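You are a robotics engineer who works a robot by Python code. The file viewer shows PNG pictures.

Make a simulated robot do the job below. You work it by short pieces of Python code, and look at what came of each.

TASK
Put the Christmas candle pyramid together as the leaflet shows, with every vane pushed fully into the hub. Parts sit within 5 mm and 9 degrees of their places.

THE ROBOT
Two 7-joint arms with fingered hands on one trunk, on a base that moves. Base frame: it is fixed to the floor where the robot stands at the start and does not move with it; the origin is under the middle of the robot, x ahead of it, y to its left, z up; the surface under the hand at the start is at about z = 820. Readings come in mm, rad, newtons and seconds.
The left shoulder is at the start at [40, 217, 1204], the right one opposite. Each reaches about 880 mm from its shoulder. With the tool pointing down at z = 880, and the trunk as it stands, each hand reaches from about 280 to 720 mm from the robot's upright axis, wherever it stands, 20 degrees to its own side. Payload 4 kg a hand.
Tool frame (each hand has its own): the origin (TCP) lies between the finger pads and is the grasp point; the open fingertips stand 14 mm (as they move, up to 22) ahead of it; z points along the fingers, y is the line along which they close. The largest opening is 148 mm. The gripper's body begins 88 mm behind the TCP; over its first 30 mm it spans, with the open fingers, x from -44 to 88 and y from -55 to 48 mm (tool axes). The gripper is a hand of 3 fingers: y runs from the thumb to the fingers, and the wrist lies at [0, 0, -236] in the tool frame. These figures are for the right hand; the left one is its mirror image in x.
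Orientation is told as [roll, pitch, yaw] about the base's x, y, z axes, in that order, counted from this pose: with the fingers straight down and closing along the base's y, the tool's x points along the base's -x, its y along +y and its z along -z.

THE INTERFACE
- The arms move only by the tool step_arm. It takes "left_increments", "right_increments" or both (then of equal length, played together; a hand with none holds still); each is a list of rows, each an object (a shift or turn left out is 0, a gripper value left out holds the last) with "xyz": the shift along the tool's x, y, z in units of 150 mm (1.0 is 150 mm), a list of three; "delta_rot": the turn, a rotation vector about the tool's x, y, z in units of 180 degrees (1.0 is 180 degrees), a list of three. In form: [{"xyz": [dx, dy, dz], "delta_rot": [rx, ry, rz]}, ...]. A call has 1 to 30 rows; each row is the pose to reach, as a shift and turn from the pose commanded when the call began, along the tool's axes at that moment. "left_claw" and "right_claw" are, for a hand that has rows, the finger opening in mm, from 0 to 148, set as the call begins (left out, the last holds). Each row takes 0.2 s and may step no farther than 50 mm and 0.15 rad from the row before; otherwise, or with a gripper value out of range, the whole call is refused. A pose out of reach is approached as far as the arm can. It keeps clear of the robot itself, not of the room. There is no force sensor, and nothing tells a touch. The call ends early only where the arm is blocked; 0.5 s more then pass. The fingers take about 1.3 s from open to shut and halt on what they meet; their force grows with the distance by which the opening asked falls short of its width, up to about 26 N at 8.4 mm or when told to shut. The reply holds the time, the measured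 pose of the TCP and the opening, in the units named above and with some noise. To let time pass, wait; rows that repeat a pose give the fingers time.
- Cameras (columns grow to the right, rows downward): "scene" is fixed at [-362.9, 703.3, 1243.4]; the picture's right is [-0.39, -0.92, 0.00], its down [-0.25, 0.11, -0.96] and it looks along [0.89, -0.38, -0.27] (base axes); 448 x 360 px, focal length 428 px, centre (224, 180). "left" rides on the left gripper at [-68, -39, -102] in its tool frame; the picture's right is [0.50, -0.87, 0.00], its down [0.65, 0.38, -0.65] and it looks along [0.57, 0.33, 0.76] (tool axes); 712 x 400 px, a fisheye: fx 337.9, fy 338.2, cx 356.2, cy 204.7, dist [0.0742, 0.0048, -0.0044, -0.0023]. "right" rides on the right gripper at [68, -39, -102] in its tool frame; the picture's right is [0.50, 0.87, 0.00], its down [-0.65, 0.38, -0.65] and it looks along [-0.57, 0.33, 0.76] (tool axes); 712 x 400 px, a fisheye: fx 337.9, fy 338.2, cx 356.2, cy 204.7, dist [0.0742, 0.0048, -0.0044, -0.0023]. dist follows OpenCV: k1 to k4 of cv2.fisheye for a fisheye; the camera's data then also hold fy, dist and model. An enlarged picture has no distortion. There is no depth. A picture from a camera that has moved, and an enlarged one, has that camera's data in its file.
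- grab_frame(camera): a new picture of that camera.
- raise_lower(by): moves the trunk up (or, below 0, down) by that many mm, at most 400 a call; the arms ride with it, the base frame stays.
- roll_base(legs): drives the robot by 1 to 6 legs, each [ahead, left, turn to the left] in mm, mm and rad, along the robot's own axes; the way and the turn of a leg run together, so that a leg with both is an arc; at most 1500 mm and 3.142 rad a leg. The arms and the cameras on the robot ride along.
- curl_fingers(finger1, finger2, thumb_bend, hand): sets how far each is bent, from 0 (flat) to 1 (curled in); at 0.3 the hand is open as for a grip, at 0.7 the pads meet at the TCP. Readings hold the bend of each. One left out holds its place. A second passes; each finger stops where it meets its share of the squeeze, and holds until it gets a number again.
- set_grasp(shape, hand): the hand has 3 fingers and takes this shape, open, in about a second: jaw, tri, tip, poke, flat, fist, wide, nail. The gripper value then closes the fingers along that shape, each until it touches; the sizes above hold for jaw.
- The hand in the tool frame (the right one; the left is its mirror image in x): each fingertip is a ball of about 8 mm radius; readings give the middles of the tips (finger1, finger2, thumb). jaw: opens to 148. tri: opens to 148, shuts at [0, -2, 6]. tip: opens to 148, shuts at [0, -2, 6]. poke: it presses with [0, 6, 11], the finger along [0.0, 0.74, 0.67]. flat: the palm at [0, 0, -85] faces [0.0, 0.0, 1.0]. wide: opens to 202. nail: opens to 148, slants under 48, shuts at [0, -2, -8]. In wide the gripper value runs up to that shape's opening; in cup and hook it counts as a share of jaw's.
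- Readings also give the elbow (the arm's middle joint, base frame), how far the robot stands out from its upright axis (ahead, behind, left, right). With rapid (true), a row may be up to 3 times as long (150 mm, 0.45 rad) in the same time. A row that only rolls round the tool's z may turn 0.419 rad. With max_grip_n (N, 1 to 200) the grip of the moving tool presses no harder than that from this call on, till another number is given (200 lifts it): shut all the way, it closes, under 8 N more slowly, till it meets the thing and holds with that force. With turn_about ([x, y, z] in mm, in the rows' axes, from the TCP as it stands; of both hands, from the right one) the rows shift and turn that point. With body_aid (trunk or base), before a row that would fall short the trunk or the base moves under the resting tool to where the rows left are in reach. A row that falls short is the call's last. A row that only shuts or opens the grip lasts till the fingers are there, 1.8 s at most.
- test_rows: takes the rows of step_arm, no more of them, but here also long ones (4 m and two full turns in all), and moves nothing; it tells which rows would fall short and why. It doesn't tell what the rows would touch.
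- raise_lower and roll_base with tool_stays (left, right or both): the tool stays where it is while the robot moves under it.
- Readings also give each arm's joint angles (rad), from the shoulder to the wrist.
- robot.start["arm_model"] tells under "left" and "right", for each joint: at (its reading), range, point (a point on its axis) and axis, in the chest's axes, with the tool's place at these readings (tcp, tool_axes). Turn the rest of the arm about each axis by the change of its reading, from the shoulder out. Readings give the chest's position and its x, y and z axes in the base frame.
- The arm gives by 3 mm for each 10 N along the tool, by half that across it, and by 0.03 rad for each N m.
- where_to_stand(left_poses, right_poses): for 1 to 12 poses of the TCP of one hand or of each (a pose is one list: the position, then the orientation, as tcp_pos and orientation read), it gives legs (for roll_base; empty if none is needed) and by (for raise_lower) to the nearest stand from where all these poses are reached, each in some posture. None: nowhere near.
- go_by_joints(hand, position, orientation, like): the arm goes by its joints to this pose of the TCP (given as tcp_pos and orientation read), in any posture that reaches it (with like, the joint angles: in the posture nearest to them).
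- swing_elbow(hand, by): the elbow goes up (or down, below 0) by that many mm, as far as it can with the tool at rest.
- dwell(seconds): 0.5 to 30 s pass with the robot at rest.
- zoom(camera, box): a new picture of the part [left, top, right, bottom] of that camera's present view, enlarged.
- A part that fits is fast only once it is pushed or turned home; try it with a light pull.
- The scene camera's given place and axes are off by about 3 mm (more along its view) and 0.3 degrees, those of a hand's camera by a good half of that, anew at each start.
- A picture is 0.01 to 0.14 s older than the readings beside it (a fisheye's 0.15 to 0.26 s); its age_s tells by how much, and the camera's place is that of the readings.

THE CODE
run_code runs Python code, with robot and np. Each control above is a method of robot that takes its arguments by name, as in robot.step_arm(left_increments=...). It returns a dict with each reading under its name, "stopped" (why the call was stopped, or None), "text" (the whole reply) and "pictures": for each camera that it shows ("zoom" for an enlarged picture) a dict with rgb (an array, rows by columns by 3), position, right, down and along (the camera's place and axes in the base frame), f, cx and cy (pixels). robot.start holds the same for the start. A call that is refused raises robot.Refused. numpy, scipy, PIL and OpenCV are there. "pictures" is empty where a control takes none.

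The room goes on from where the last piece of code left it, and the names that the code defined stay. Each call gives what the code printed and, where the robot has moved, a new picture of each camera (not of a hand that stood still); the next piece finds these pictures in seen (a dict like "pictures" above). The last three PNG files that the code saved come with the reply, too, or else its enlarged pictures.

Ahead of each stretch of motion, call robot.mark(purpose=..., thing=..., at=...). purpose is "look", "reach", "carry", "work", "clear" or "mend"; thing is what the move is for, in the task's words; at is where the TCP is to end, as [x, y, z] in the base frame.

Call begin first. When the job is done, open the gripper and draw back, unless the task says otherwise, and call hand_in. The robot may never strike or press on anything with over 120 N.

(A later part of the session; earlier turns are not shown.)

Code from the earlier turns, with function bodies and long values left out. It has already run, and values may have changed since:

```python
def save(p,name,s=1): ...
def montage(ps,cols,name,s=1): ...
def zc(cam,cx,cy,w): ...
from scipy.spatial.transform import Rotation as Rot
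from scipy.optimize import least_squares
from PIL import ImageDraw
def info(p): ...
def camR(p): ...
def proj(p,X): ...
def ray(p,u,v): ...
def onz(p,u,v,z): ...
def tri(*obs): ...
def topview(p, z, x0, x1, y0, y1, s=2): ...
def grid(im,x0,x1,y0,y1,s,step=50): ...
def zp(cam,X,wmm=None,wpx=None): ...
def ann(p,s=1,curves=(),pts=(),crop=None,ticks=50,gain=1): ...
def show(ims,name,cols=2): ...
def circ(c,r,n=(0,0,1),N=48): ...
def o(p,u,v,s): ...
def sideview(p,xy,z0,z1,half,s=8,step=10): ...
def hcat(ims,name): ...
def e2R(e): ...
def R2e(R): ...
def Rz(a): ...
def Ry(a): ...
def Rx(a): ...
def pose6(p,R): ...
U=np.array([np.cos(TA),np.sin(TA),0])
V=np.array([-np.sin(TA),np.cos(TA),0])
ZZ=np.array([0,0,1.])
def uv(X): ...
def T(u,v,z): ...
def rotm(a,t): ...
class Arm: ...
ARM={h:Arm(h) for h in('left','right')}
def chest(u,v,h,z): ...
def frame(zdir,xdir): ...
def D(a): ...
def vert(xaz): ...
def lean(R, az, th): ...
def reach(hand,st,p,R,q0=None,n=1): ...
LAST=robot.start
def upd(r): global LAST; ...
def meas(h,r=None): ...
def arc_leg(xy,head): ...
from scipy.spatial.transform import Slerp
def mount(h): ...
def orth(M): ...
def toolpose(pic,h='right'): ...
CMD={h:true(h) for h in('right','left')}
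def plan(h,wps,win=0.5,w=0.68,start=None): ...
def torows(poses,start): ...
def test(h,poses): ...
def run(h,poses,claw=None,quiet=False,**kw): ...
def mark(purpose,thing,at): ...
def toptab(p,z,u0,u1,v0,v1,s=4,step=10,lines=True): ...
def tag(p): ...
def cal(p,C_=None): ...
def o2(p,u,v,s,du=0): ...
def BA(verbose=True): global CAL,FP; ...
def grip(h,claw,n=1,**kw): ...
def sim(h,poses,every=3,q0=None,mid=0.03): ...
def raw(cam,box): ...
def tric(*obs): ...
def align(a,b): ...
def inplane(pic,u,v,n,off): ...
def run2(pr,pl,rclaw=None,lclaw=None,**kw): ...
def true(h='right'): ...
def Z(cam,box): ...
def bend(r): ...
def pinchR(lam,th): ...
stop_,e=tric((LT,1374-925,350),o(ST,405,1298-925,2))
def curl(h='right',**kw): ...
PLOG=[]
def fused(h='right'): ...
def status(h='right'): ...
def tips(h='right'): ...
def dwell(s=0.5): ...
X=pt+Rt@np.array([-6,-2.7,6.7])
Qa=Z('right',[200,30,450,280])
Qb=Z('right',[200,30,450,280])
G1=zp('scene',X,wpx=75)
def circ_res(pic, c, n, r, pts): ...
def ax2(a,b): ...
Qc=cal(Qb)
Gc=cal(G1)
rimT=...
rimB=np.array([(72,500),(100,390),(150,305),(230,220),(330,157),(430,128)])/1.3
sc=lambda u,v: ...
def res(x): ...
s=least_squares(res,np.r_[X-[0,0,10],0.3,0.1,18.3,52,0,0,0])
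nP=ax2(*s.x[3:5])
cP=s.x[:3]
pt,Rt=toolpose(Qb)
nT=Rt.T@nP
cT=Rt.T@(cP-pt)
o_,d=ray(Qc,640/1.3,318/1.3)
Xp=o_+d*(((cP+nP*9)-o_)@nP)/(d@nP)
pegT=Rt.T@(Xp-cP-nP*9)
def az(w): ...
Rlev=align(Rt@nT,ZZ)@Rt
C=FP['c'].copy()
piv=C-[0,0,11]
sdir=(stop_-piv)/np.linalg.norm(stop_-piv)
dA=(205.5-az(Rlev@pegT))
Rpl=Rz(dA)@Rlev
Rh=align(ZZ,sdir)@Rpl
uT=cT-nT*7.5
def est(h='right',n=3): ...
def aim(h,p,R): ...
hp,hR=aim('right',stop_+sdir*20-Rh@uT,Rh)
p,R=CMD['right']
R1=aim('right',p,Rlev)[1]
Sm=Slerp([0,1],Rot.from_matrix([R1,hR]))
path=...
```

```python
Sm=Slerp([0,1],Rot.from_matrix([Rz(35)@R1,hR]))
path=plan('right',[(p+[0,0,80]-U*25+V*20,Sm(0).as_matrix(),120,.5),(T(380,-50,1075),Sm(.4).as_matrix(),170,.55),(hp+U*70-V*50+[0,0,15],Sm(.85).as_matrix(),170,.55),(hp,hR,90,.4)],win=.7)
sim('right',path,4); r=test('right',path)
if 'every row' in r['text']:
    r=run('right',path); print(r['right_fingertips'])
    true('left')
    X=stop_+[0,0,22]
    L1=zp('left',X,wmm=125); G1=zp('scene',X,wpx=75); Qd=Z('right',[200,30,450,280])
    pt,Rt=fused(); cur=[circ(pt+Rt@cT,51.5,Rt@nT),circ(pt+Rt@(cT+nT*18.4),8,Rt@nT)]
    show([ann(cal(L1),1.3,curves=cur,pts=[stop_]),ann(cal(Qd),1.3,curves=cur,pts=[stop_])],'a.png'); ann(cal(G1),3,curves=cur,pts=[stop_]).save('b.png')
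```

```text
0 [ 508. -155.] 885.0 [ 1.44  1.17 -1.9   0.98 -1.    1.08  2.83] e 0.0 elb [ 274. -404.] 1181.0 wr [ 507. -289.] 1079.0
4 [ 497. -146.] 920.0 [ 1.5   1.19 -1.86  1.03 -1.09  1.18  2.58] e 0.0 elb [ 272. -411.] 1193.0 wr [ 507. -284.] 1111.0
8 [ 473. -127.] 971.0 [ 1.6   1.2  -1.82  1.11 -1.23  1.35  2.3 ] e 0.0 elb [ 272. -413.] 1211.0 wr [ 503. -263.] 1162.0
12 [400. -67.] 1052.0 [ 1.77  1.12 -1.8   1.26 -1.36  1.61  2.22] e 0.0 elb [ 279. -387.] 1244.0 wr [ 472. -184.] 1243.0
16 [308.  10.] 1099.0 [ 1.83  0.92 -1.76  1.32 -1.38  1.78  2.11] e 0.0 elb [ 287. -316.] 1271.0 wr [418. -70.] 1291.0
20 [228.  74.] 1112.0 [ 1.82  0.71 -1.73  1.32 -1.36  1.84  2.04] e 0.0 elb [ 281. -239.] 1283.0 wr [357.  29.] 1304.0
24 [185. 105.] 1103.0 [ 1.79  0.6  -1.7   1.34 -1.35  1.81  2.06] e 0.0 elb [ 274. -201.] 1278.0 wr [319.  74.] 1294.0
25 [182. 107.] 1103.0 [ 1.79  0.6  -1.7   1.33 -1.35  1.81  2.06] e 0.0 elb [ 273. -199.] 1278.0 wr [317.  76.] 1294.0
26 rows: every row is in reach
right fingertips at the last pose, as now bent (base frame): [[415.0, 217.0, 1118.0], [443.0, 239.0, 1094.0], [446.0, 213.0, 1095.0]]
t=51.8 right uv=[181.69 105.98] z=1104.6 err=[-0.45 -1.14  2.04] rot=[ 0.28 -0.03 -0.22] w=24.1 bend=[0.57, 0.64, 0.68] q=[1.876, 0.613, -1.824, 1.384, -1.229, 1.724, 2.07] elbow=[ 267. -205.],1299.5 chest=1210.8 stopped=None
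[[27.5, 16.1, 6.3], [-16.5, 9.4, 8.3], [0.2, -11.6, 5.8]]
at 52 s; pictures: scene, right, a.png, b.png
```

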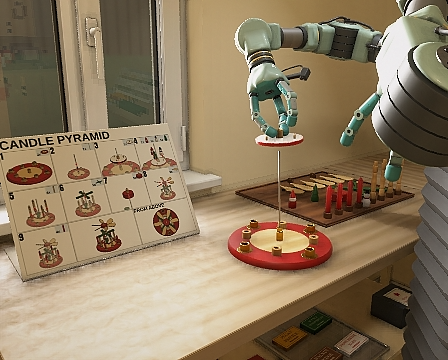

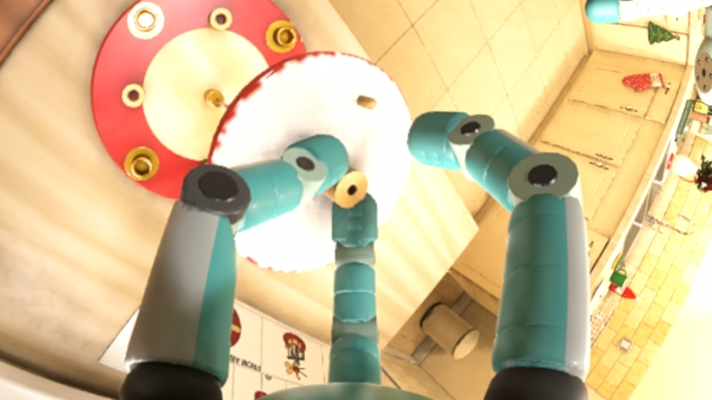

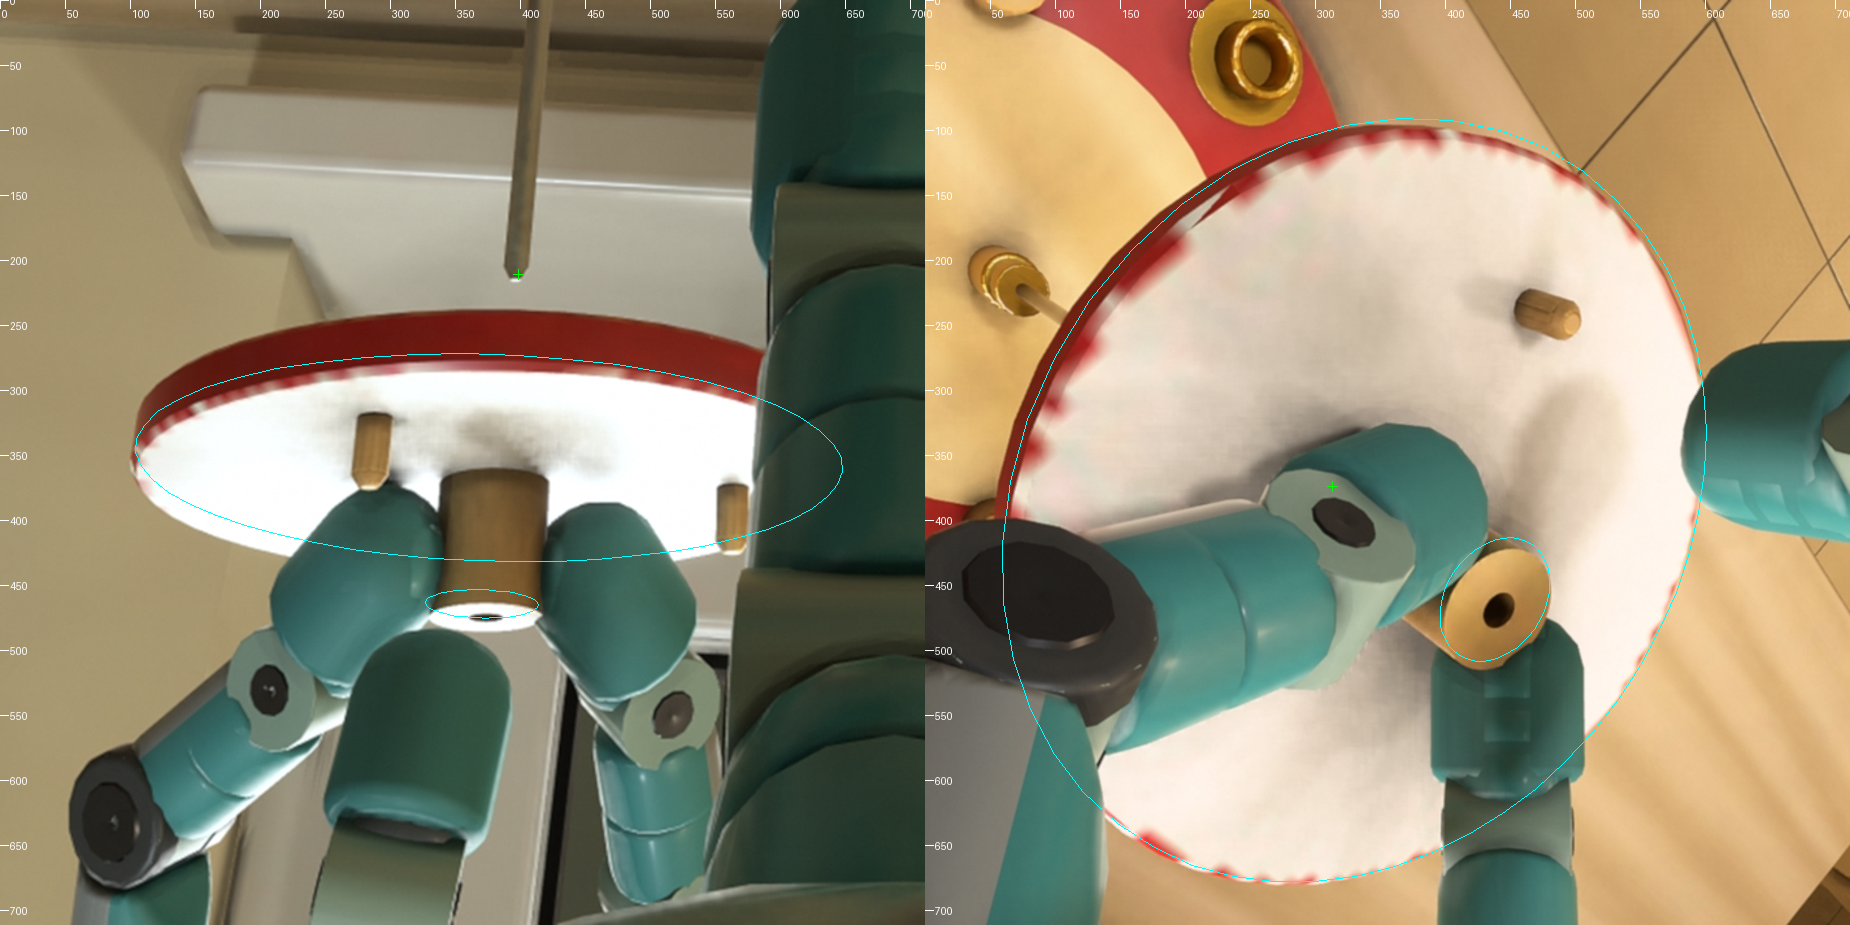

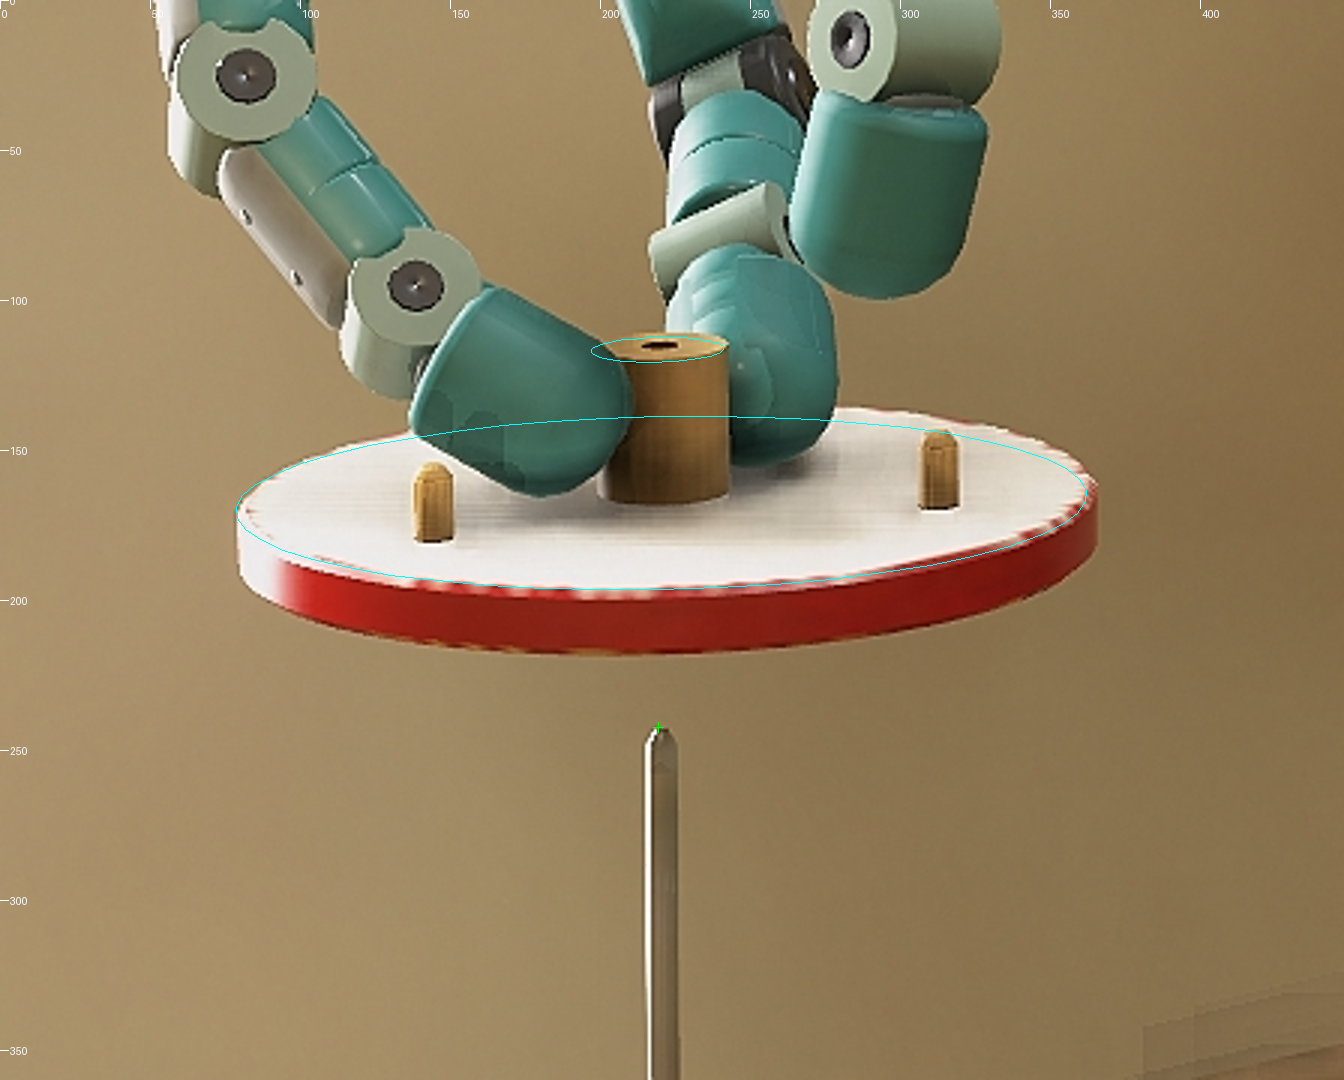

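```python
from scipy.ndimage import map_coordinates, gaussian_filter
def edgesnap(pic,pts,nrm,R=5):
    if '_g' not in pic: pic['_g']=gaussian_filter(pic['rgb'].astype(float),(0.8,0.8,0))
    g=pic['_g']; t=np.arange(-R,R+.01,0.25); out=[];st=[]
    for p_,n in zip(pts,nrm):
        P=p_+np.outer(t,n)-0.5
        prof=np.array([map_coordinates(g[:,:,c],[P[:,1],P[:,0]],order=1,mode='nearest') for c in range(3)])
        m=np.linalg.norm(np.gradient(prof,0.25,axis=1),axis=0); i=np.argmax(m); a,b=max(i-4,0),min(i+5,len(t))
        w=np.maximum(m[a:b]-0.6*m[i],0); out.append(p_+n*(t[a:b]@w/w.sum())); st.append(m[i])
    return np.array(out),np.array(st)
def snap_poly(pic,pts,R=4,n=4):
    # densify hand-picked outline points (spline) and snap them to the nearest edge
    from scipy.interpolate import splprep,splev
    pts=np.array(pts,float); tck,u=splprep(pts.T,s=0,k=min(3,len(pts)-1)); uu=np.linspace(0,1,n*len(pts))
    P=np.array(splev(uu,tck)).T; Tn=np.array(splev(uu,tck,der=1)).T; Tn/=np.linalg.norm(Tn,axis=1)[:,None]
    return edgesnap(pic,P,np.c_[-Tn[:,1],Tn[:,0]],R)[0]
Lc=cal(L1);Gc=cal(G1)
eL=snap_poly(Lc,np.array([(150,388),(200,354),(300,324),(400,312),(500,310),(600,316),(700,333),(750,346)])/1.3)
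eG=snap_poly(Gc,np.array([(250,582),(300,612),(400,638),(500,650),(600,655),(700,653),(800,644),(900,627),(1000,600),(1060,573),(1090,548)])/3,2)
eG2=np.r_[snap_poly(Gc,np.array([(860,407),(950,419),(1050,447)])/3,2),snap_poly(Gc,np.array([(390,433),(330,447),(270,475)])/3,2)]
tipS,e=tri(o(Lc,515,280,1.3),o(Gc,660,730,3)); print(uv(tipS),tipS[2],e)
def res(x):
    c=x[:3]; n=ax2(*x[3:5]); r=[]
    r+=circ_res(Lc,c,n,x[5],eL)+[2*e for e in circ_res(Gc,c,n,x[5],eG)]+[1*e for e in circ_res(Gc,c+n*x[7],n,x[5]-.5,eG2)]
    r+=list(3*(proj(Lc,c+n*x[6])[0]-np.array([486,617])/1.3))+list(6*(proj(Gc,c+n*x[6])[0]-np.array([659,345])/3))
    return r
s=least_squares(res,np.r_[stop_+[0,0,20],0,0,52,26,7],loss='soft_l1'); print(s.x,np.sqrt(np.mean(s.fun**2)))
und=s.x[:3]; nP=ax2(*s.x[3:5]); d=und-tipS; print('offset across shaft axis',d-sdir*(d@sdir),'gap',d@sdir,'tilt rel',np.degrees(np.cross(nP,sdir)))
pt,Rt=fused(); print(Rt.T@nP,Rt.T@(und-pt),uT)
```

```text
[182.16 106.91] 1053.8830854311796 [0.57 0.57]
[ 444.88  223.88 1077.23   -0.04    0.09   52.17   25.02    4.44] 2.9043630410330303
offset across shaft axis [ 0.44 -0.99  0.06] gap 23.32704400666497 tilt rel [ 2.36  1.9  -0.07]
[ 0.42  0.46 -0.78] [-13.4   -9.41  22.01] [-14.88 -10.2   24.04]
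at 52 s; pictures: none, as the robot has not moved
```

```python
def dots(im,pts,s,crop=(0,0),col=(255,255,0)):
    d=ImageDraw.Draw(im)
    for u,v in pts: x,y=(u-crop[0])*s,(v-crop[1])*s; d.ellipse([x-1.5,y-1.5,x+1.5,y+1.5],fill=col)
    return im
cur=[circ(und,s.x[5],nP),circ(und+nP*s.x[6],8,nP),circ(und+nP*s.x[7],s.x[5]-.5,nP)]
show([dots(ann(Lc,2,curves=cur,crop=(50,180,712,520)),eL,2,(50,180)),dots(ann(Gc,4,curves=cur,crop=(60,90,390,260)),np.r_[eG,eG2],4,(60,90))],'a.png',1)
print(np.round(s.fun,1))
```

```text
[  1.    0.6  -0.1  -0.3  -0.4  -0.4  -0.1  -0.1   0.5   0.7   1.2   1.3   1.9   2.1   2.2   2.9   3.2   3.3   3.7   3.9   4.5   4.7   5.    5.2   5.3   5.6
   5.6   5.9   6.    6.    6.1   6.2  -0.    0.5   1.2  -1.3  -1.5  -1.7  -0.7  -0.1  -0.7  -1.    0.8  -0.2  -0.2  -0.2  -0.1  -0.4  -0.4   3.    0.6  -0.5
  -0.2  -0.4  -0.9  -1.2  -0.8  -1.6  -1.1  -2.1  -1.8  -1.7  -2.   -2.3  -2.7  -3.   -3.4  -3.1  -3.4  -3.6  -3.   -3.5  -3.4  -3.7  -3.6  -3.7   0.9   1.3
   0.7   0.7   0.8   1.    1.2   0.1  -0.    0.4  -0.6   0.1   0.5   0.1  -0.3  -0.4  -0.6  -0.7  -0.5  -1.   -1.   -1.2  -1.2  -0.5  -0.2  -3.   -3.8 -14.5]
at 52 s; pictures: a.png
```

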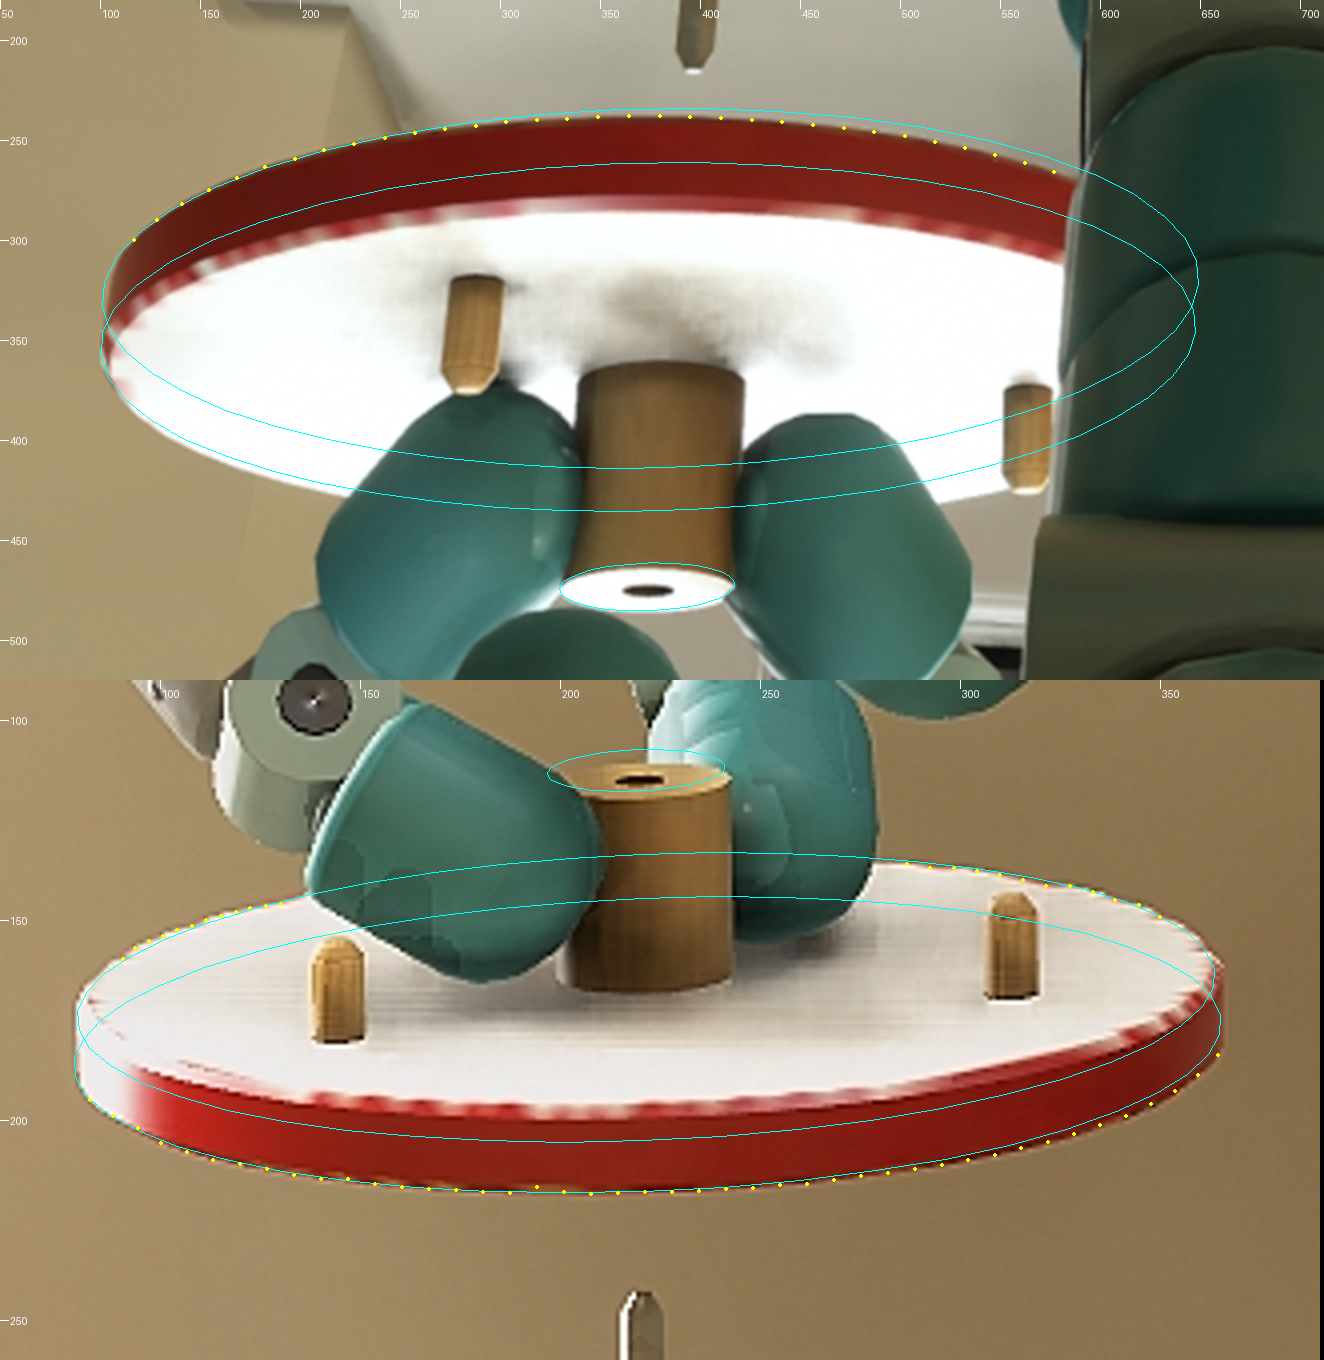

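```python
def tie(pic,X,u,v):
    pic=cal(pic); o_,d=ray(pic,u,v); e=(X-o_)-d*((X-o_)@d); q=dict(pic); q['position']=o_+e; return q
Lc=tie(L1,tipS,515/1.3,280/1.3); Gc=tie(G1,tipS,660/3,730/3)
def res(x):
    c=x[:3]; n=ax2(*x[3:5]); r=[]
    r+=circ_res(Lc,c,n,x[5],eL)+[2*e for e in circ_res(Gc,c,n,x[5],eG)]+[1*e for e in circ_res(Gc,c+n*x[7],n,x[5]-.7,eG2)]
    r+=list(3*(proj(Lc,c+n*x[6])[0]-np.array([486,617])/1.3))+list(6*(proj(Gc,c+n*x[6])[0]-np.array([659,345])/3))
    return r
s=least_squares(res,np.r_[stop_+[0,0,20],0,0,52,26,7],loss='soft_l1'); print(s.x,np.sqrt(np.mean(s.fun**2)))
und=s.x[:3]; nP=ax2(*s.x[3:5]); d=und-tipS; print('offset across shaft axis',d-sdir*(d@sdir),'gap',d@sdir,'tilt rel',np.degrees(np.cross(nP,sdir)))
pt,Rt=fused(); print(Rt.T@nP,Rt.T@(und-pt),uT)
cur=[circ(und,s.x[5],nP),circ(und+nP*s.x[6],8,nP),circ(und+nP*s.x[7],s.x[5]-.5,nP)]
show([dots(ann(Lc,2,curves=cur,crop=(50,180,712,520)),eL,2,(50,180)),dots(ann(Gc,4,curves=cur,crop=(60,90,390,260)),np.r_[eG,eG2],4,(60,90))],'a.png',1)
```

```text
[ 444.28  224.25 1076.36   -0.03    0.07   51.46   25.49    7.13] 0.6056388225265585
offset across shaft axis [-0.17 -0.58  0.03] gap 22.476189860700526 tilt rel [ 1.3   0.81 -0.03]
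[ 0.42  0.44 -0.8 ] [-13.66  -9.14  23.07] [-14.88 -10.2   24.04]
at 52 s; pictures: a.png
```

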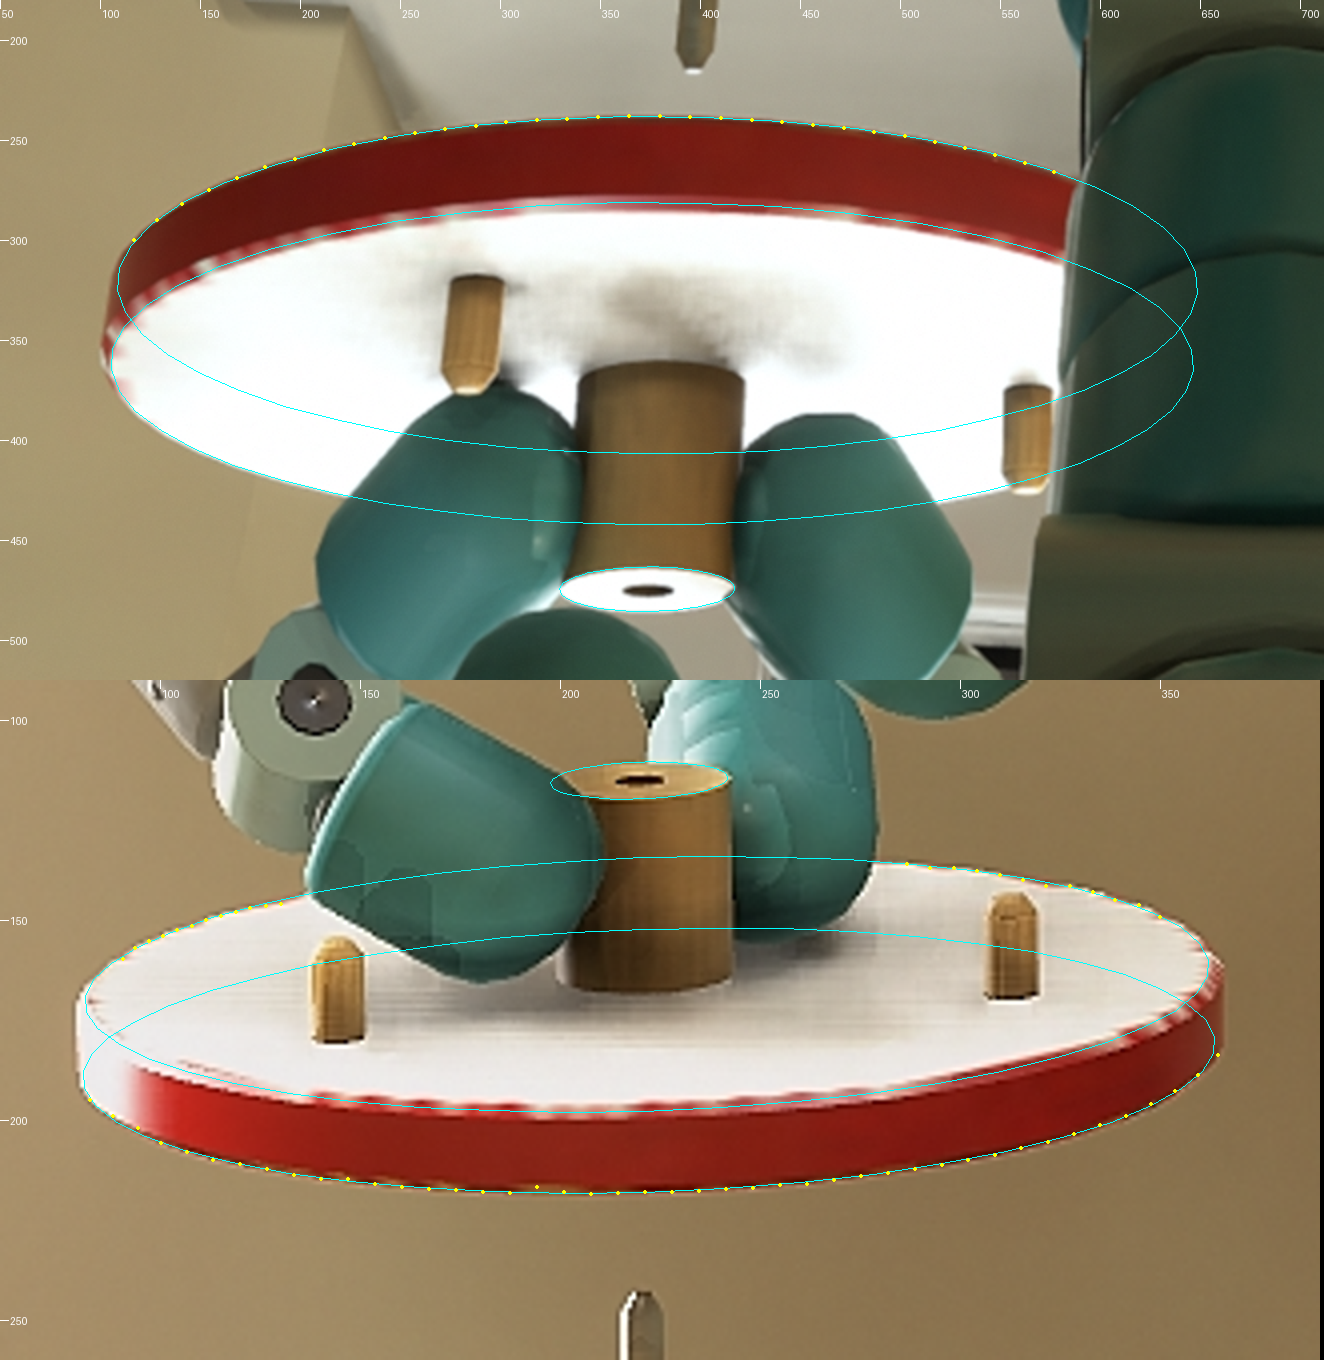

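```python
nT=Rt.T@nP; uT=Rt.T@(und-pt)
def about(pose,pivot,dR,shift=0):
    p,R=pose; return pivot+dR@(p-pivot)+shift,dR@R
lat=d-sdir*(d@sdir); dp_,_=est()
p1,R1=about(CMD['right'],und-dp_,align(nP,sdir),-lat)
r=run('right',plan('right',[(p1-sdir*12,R1,35),(p1-sdir*20,R1,25),(p1-sdir*32.5,R1,15)])); print(r['right_fingertips'])
Qe=Z('right',[200,30,450,280]); G1=zp('scene',stop_,wpx=75)
show([ann(Qd,1),ann(Qe,1),ann(G1,2)],'a.png')
```

```text
t=54.0 right uv=[181.26 103.61] z=1071.9 err=[-1.2  -1.83  1.84] rot=[ 0.14 -0.07 -0.24] w=24.1 bend=[0.57, 0.64, 0.68] q=[1.812, 0.641, -1.817, 1.424, -1.23, 1.641, 2.079] elbow=[ 277. -214.],1279.0 chest=1210.8 stopped=None
[[27.5, 16.1, 6.3], [-16.5, 9.4, 8.3], [0.2, -11.6, 5.8]]
at 54 s; pictures: scene, right, a.png
```

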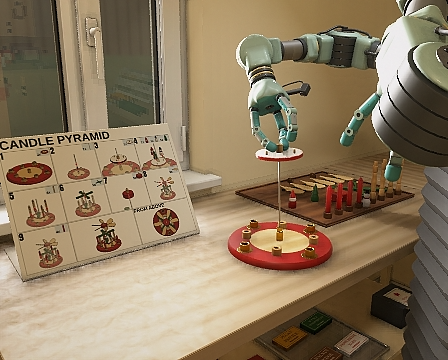

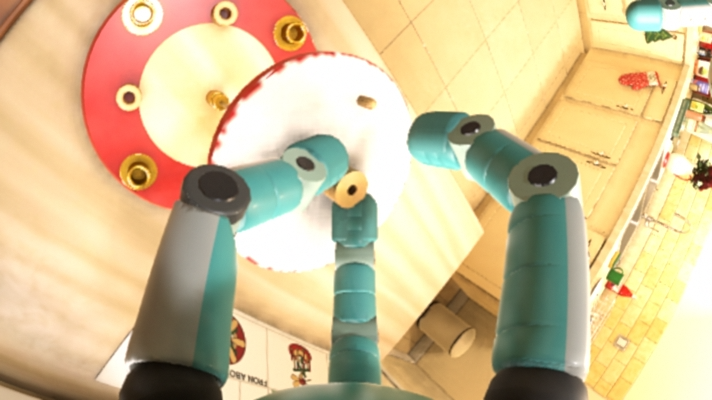

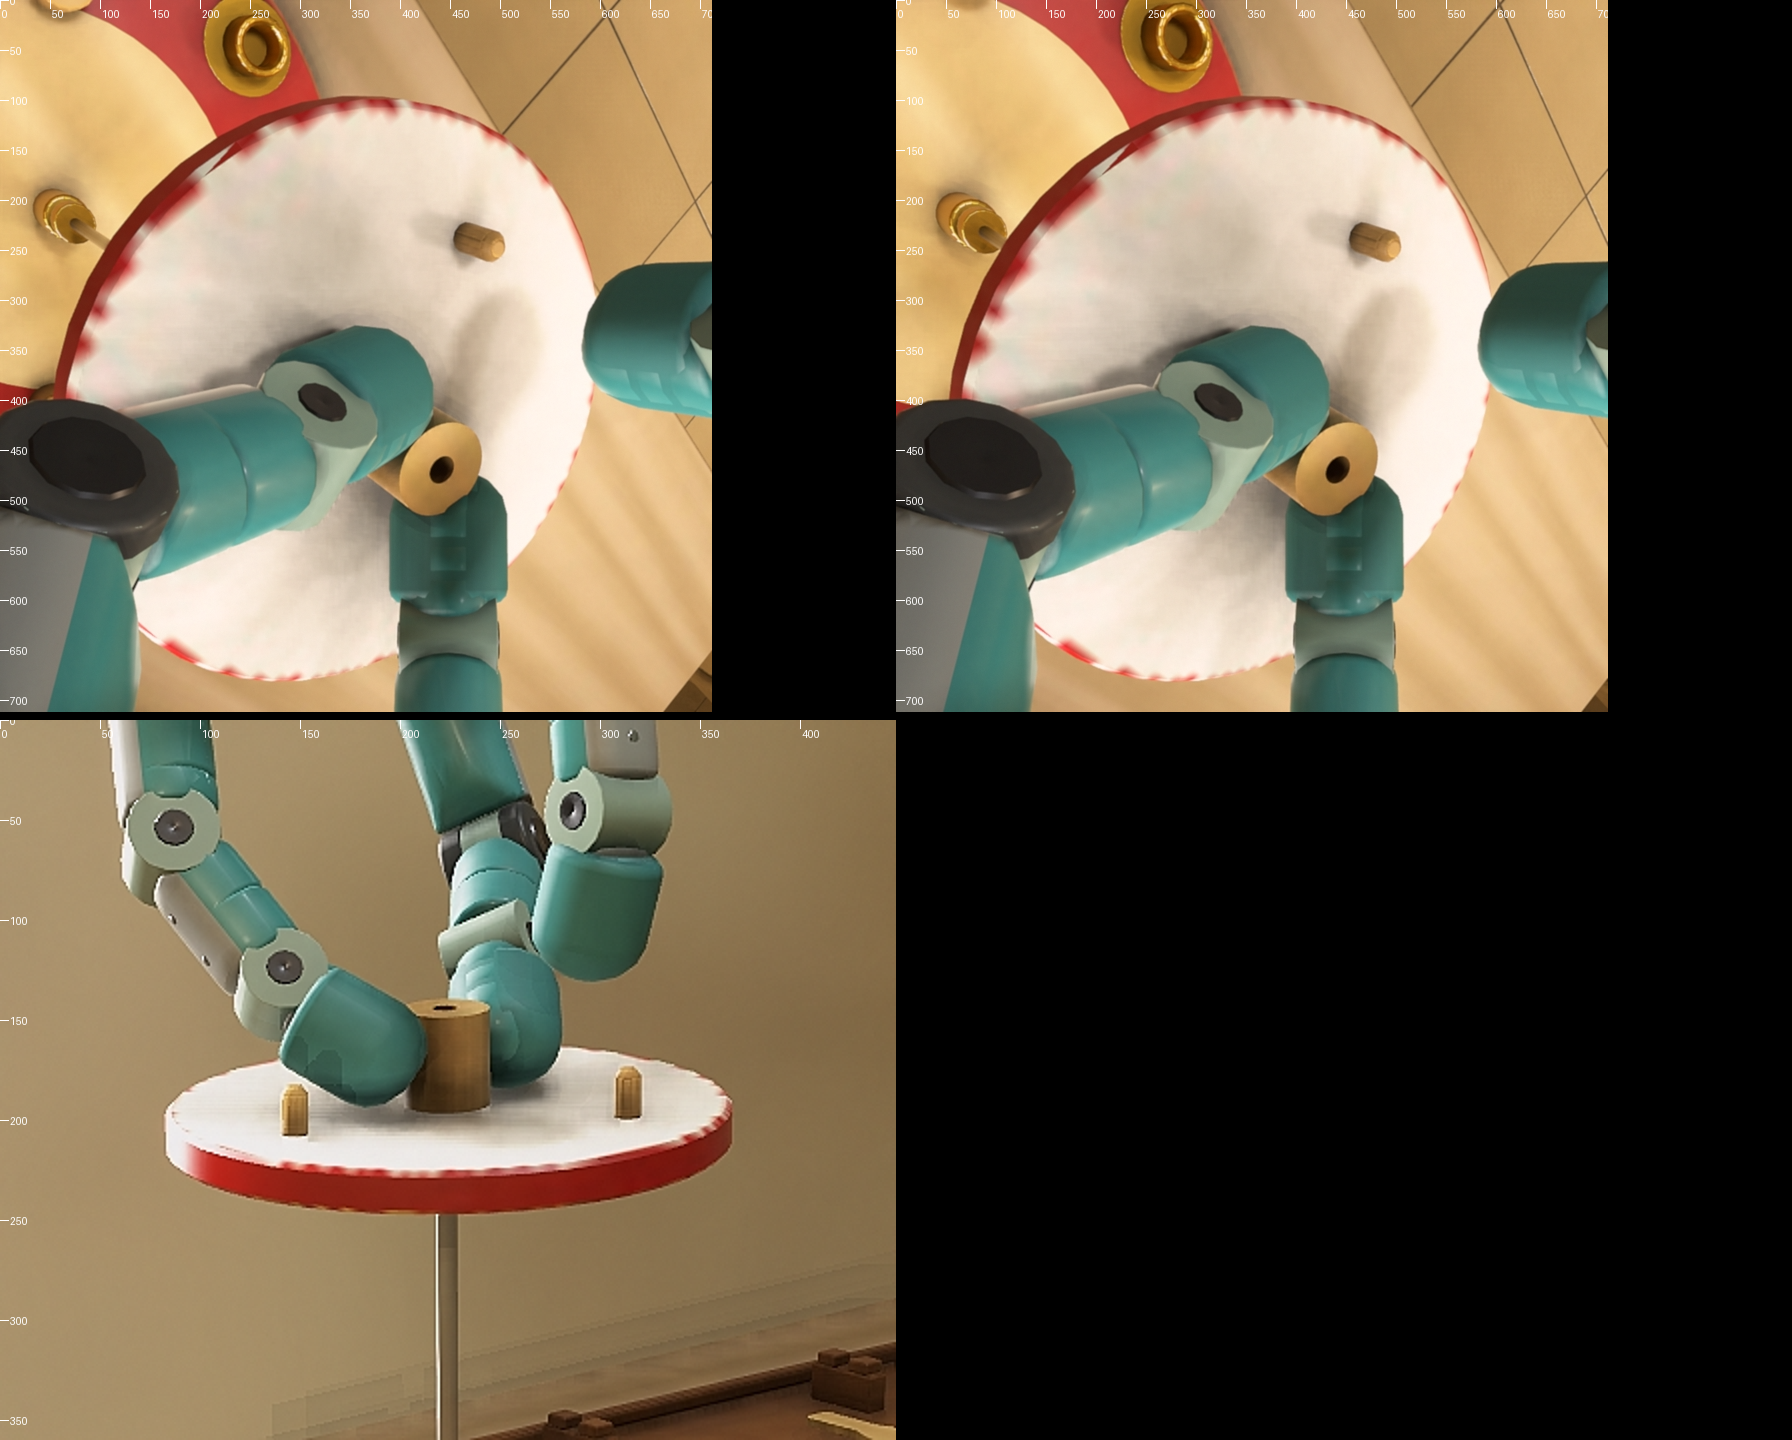

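```python
dp_,_=est(); undNow=tipS-sdir*10
pv,Rv=about(CMD['right'],piv-dp_,align(sdir,ZZ)); zu=piv[2]+np.linalg.norm(undNow-piv); print(zu)
p,R=CMD['right']
r=run('right',plan('right',[(p-sdir*25,R,40),(pv-[0,0,85],Rv,60),(pv-[0,0,zu-895],Rv,70),(pv-[0,0,zu-873.5],Rv,35)])); print(r['right_fingertips'])
true('left'); Qe=Z('right',[200,30,450,280]); G1=zp('scene',C+[0,0,30],wpx=75); L1=zp('left',C+[0,0,30],wmm=150)
show([ann(Qe,1),ann(L1,1),ann(cal(G1),2,curves=[circ(C+[0,0,13],52)])],'a.png')
```

```text
1044.136235549158
t=58.4 right uv=[180.37  92.46] z=900.7 err=[-1.76 -1.47  1.18] rot=[ 0.02  0.04 -0.1 ] w=24.1 bend=[0.57, 0.64, 0.68] q=[1.491, 0.672, -1.831, 1.44, -1.278, 1.319, 2.03] elbow=[ 283. -221.],1181.1 chest=1210.8 stopped=None
[[27.5, 16.1, 6.3], [-16.5, 9.4, 8.3], [0.2, -11.6, 5.8]]
at 58 s; pictures: scene, right, a.png
```

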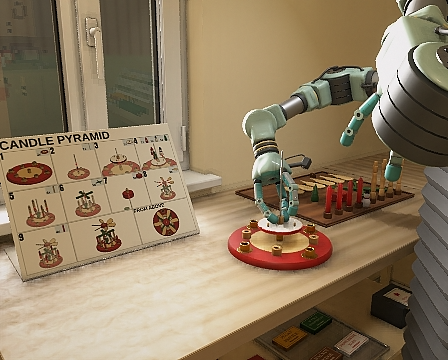

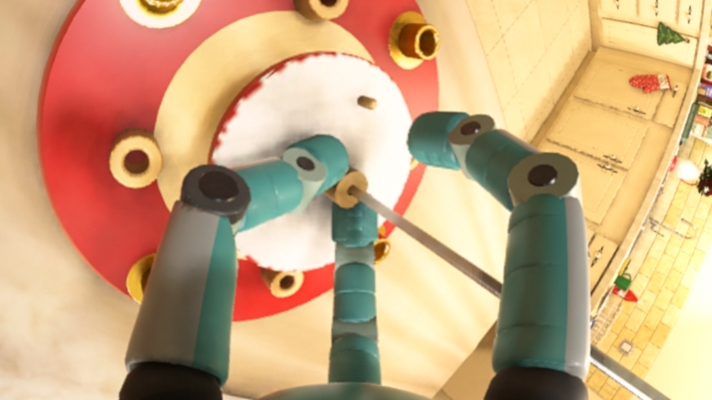

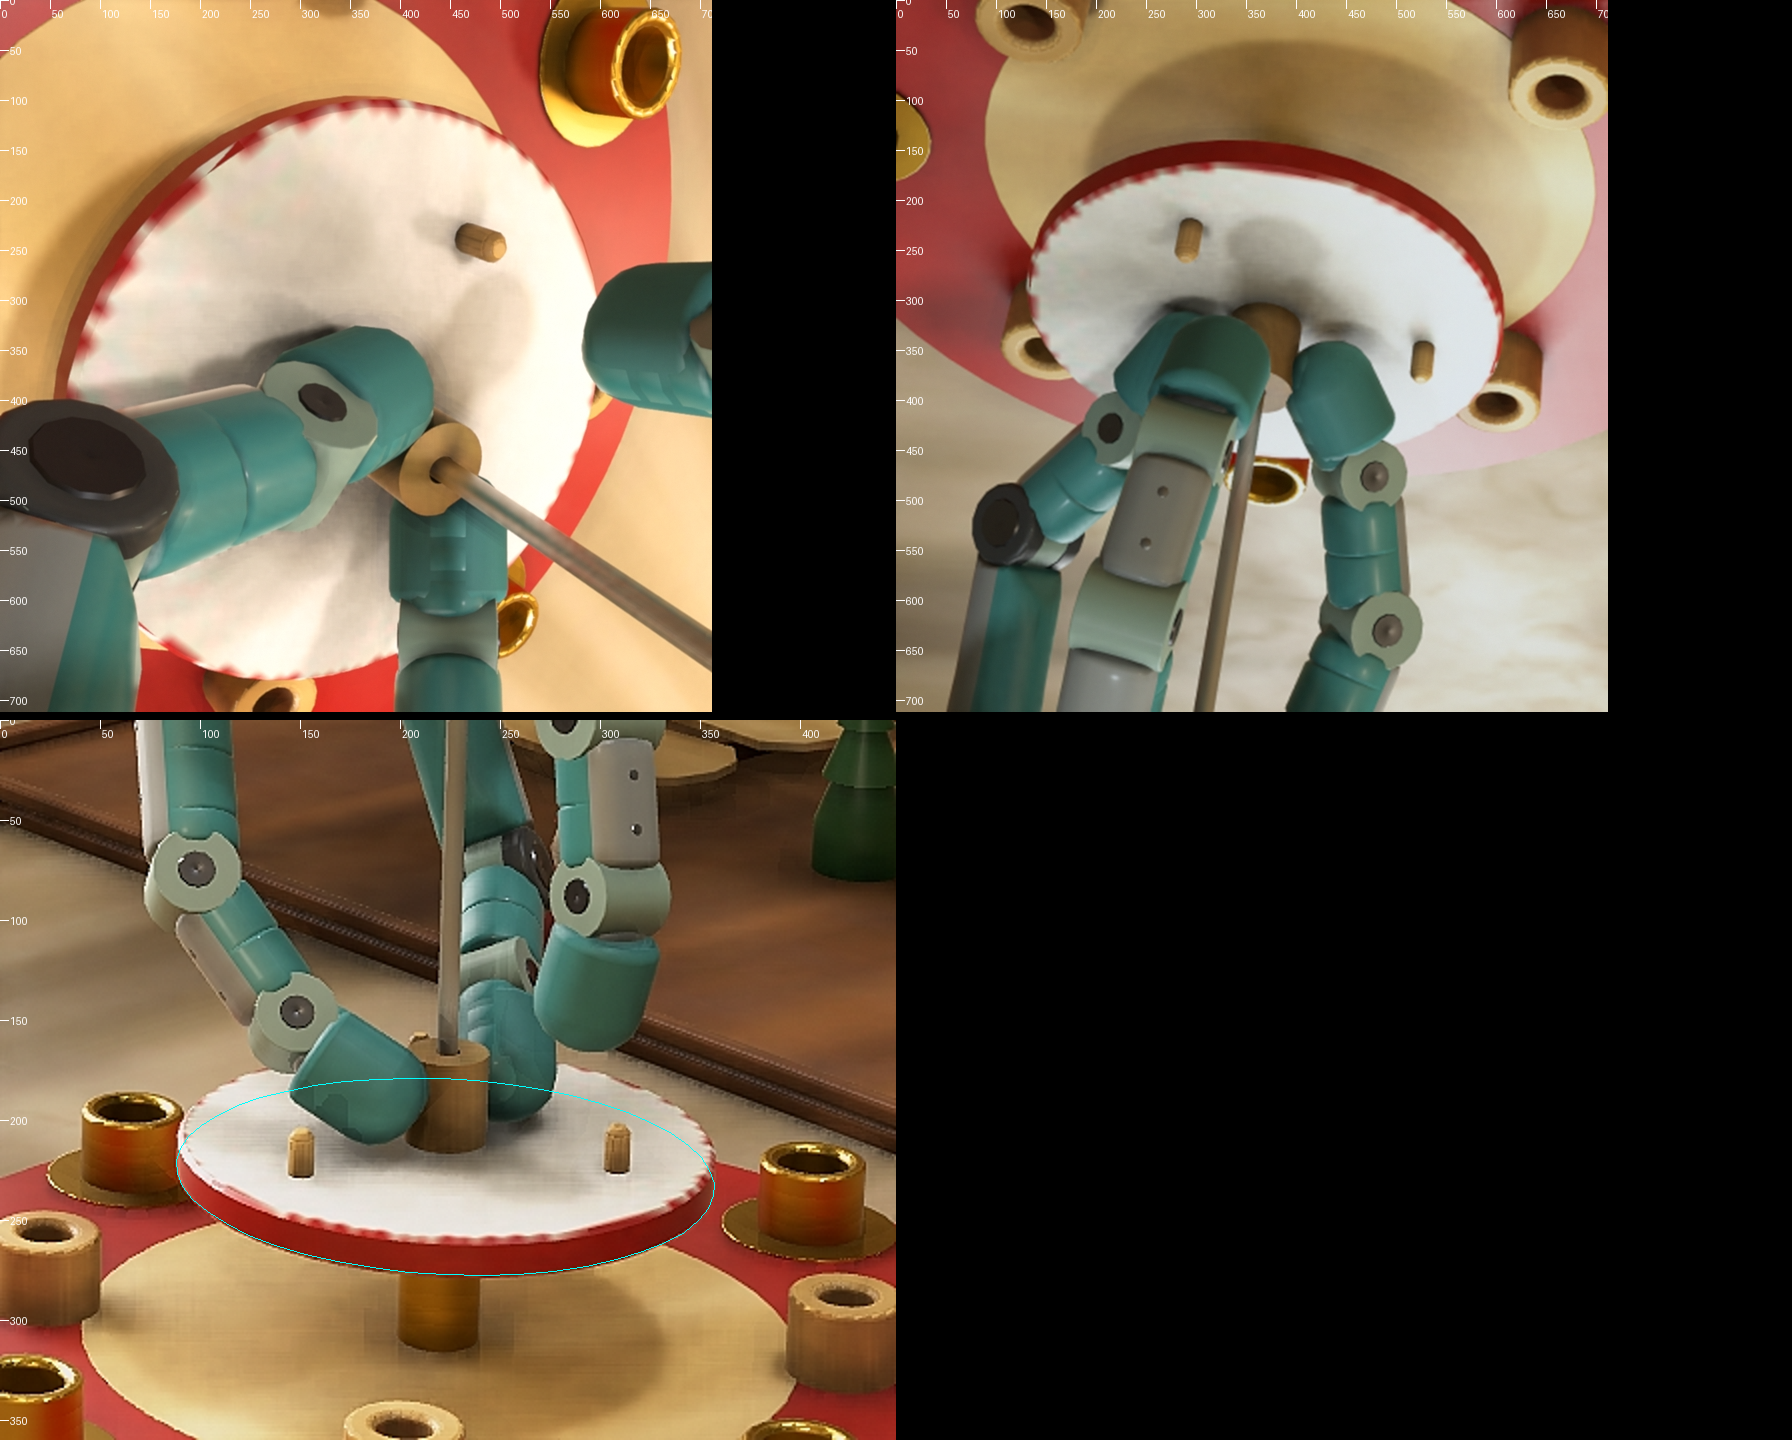

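```python
def figR(lam,hi,th=20): return lean(vert(lam+180+hi),lam,th)
def ikq(p,R,h='right',q0=None,it=60,mid=.1):
    c=np.array(LAST['chest position']); Rc=np.array(LAST['chest axes']).T; A=ARM[h]; best=None
    q0=np.array(LAST[h+'_joint angles'] if q0 is None else q0)
    for j7 in (2.2,0,-2.2):
        q1=q0.copy(); q1[6]=j7
        q,e,P=A.ik(Rc.T@(p-c),Rc.T@R,q1,it=it,mid=mid); P=P@Rc.T+c
        if best is None or e<best[1]-0.5: best=(q,e,P)
    q,e,P=best; return f"{q} e={e:.1f} elb={uv(P[3]).round()},{P[3][2]:.0f}"
for hi in (150,30,270):
    print('hi',hi)
    print(' snow',ikq(T(225.5,-306.3,845),figR(180,hi)))
    for lam in (270,330,30,90): print(' santa',lam,ikq(T(351,-123,845),figR(lam,hi)))
    for lam in (330,30,90): print(' tree',lam,ikq(T(352,-221,845),figR(lam,hi)))
    for pa in (325.5,205.5,85.5):
        for sg in (45,-45): print(' peg',pa,(pa+sg)%360,ikq(C+D(pa)*35+[0,0,37],figR(pa+sg,hi)))
```

```text
hi 150
 snow [ 0.89  1.63 -1.66  2.48 -2.83  1.49 -2.63] e=90.7 elb=[ 189. -546.],1204
 santa 270 [ 1.25  1.29 -1.64  1.77 -1.9   1.03  1.49] e=0.0 elb=[ 255. -445.],1168
 santa 330 [ 1.31  1.11 -1.66  1.4  -1.69  1.47  0.03] e=0.0 elb=[ 276. -383.],1160
 santa 30 [ 1.44  0.9  -1.85  1.26 -1.88  1.77 -1.02] e=0.0 elb=[ 288. -306.],1170
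 santa 90 [ 1.54  0.85 -2.01  1.5  -2.14  1.75 -1.7 ] e=0.0 elb=[ 290. -285.],1191
 tree 330 [ 1.25  1.32 -1.64  1.48 -1.67  1.47 -0.12] e=0.0 elb=[ 250. -455.],1172
 tree 30 [ 1.41  1.14 -1.82  1.42 -1.95  1.77 -1.08] e=0.0 elb=[ 275. -392.],1175
 tree 90 [ 1.52  1.11 -1.99  1.69 -2.26  1.76 -1.75] e=0.0 elb=[ 280. -380.],1190
 peg 325.5 10.5 [ 1.51  0.56 -1.78  1.38 -1.73  1.66 -0.19] e=0.0 elb=[ 272. -179.],1186
 peg 325.5 280.5 [ 1.46  0.8  -1.73  1.91 -2.12  1.21  1.95] e=0.0 elb=[ 289. -268.],1177
 peg 205.5 250.5 [ 1.28  0.67 -1.53  2.14 -2.64  1.67  2.64] e=0.0 elb=[ 275. -228.],1127
 peg 205.5 160.5 [ 1.75  0.24 -2.13  1.86 -2.17  1.61 -1.92] e=0.0 elb=[220. -82.],1262
 peg 85.5 130.5 [ 1.67  0.15 -2.07  1.39 -2.02  1.75 -1.87] e=0.0 elb=[200. -52.],1234
 peg 85.5 40.5 [ 1.54  0.27 -1.86  1.1  -1.76  1.83 -0.77] e=0.0 elb=[226. -85.],1193
hi 30
 snow [ 0.8   1.63 -1.57  2.48 -2.83  1.48 -0.53] e=91.2 elb=[ 190. -545.],1205
 santa 270 [ 1.35  1.29 -1.77  1.77 -1.87  0.98 -2.68] e=0.0 elb=[ 257. -442.],1177
 santa 330 [ 1.32  1.11 -1.67  1.4  -1.68  1.46  2.13] e=0.0 elb=[ 276. -383.],1161
 santa 30 [ 1.44  0.9  -1.85  1.26 -1.88  1.77  1.07] e=0.0 elb=[ 288. -306.],1170
 santa 90 [ 1.53  0.85 -2.    1.5  -2.15  1.76  0.39] e=0.0 elb=[ 290. -286.],1189
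 tree 330 [ 1.25  1.32 -1.64  1.48 -1.67  1.47  1.98] e=0.0 elb=[ 251. -455.],1172
 tree 30 [ 1.41  1.14 -1.82  1.42 -1.95  1.77  1.01] e=0.0 elb=[ 275. -392.],1175
 tree 90 [ 1.51  1.11 -1.97  1.69 -2.27  1.77  0.34] e=0.0 elb=[ 279. -381.],1189
 peg 325.5 10.5 [ 1.52  0.56 -1.79  1.38 -1.72  1.66  1.91] e=0.0 elb=[ 272. -179.],1187
 peg 325.5 280.5 [ 1.56  0.79 -1.87  1.91 -2.05  1.1  -2.18] e=0.0 elb=[ 290. -261.],1201
 peg 205.5 250.5 [ 1.6   0.63 -1.95  2.14 -2.46  1.31 -1.24] e=0.0 elb=[ 281. -206.],1210
 peg 205.5 160.5 [ 1.73  0.25 -2.1   1.86 -2.2   1.65  0.16] e=0.0 elb=[223. -84.],1255
 peg 85.5 130.5 [ 1.66  0.15 -2.05  1.39 -2.03  1.77  0.21] e=0.0 elb=[201. -53.],1232
 peg 85.5 40.5 [ 1.55  0.27 -1.87  1.1  -1.75  1.83  1.33] e=0.0 elb=[226. -84.],1194
hi 270
 snow [ 0.96  1.63 -1.73  2.48 -2.83  1.49  1.56] e=90.6 elb=[ 189. -546.],1203
 santa 270 [ 1.28  1.29 -1.69  1.77 -1.89  1.01 -0.59] e=0.0 elb=[ 256. -444.],1171
 santa 330 [ 1.31  1.11 -1.66  1.4  -1.69  1.46 -2.06] e=0.0 elb=[ 276. -383.],1161
 santa 30 [ 1.13  0.9  -1.27  1.26 -2.35  2.13  2.97] e=11.1 elb=[ 276. -318.],1112
 santa 90 [ 1.48  0.86 -1.9   1.5  -2.22  1.83  2.45] e=0.0 elb=[ 289. -291.],1177
 tree 330 [ 1.25  1.32 -1.64  1.48 -1.67  1.47 -2.21] e=0.0 elb=[ 251. -455.],1172
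 tree 30 [ 1.1   1.14 -1.35  1.42 -2.22  2.    2.97] e=10.4 elb=[ 266. -402.],1136
 tree 90 [ 1.44  1.12 -1.86  1.69 -2.32  1.83  2.4 ] e=0.0 elb=[ 277. -385.],1178
 peg 325.5 10.5 [ 1.52  0.56 -1.8   1.38 -1.71  1.65 -2.28] e=0.0 elb=[ 272. -178.],1189
 peg 325.5 280.5 [ 1.51  0.8  -1.79  1.91 -2.09  1.16 -0.12] e=0.0 elb=[ 289. -265.],1188
 peg 205.5 250.5 [ 1.6   0.63 -1.94  2.14 -2.47  1.32  0.85] e=0.0 elb=[ 281. -206.],1209
 peg 205.5 160.5 [ 1.69  0.28 -2.04  1.86 -2.26  1.73  2.21] e=0.0 elb=[228. -90.],1241
 peg 85.5 130.5 [ 1.64  0.17 -2.01  1.39 -2.09  1.82  2.29] e=0.0 elb=[204. -56.],1223
 peg 85.5 40.5 [ 1.56  0.26 -1.91  1.1  -1.71  1.8  -2.86] e=0.0 elb=[225. -83.],1199
at 58 s; pictures: none, as the robot has not moved
```

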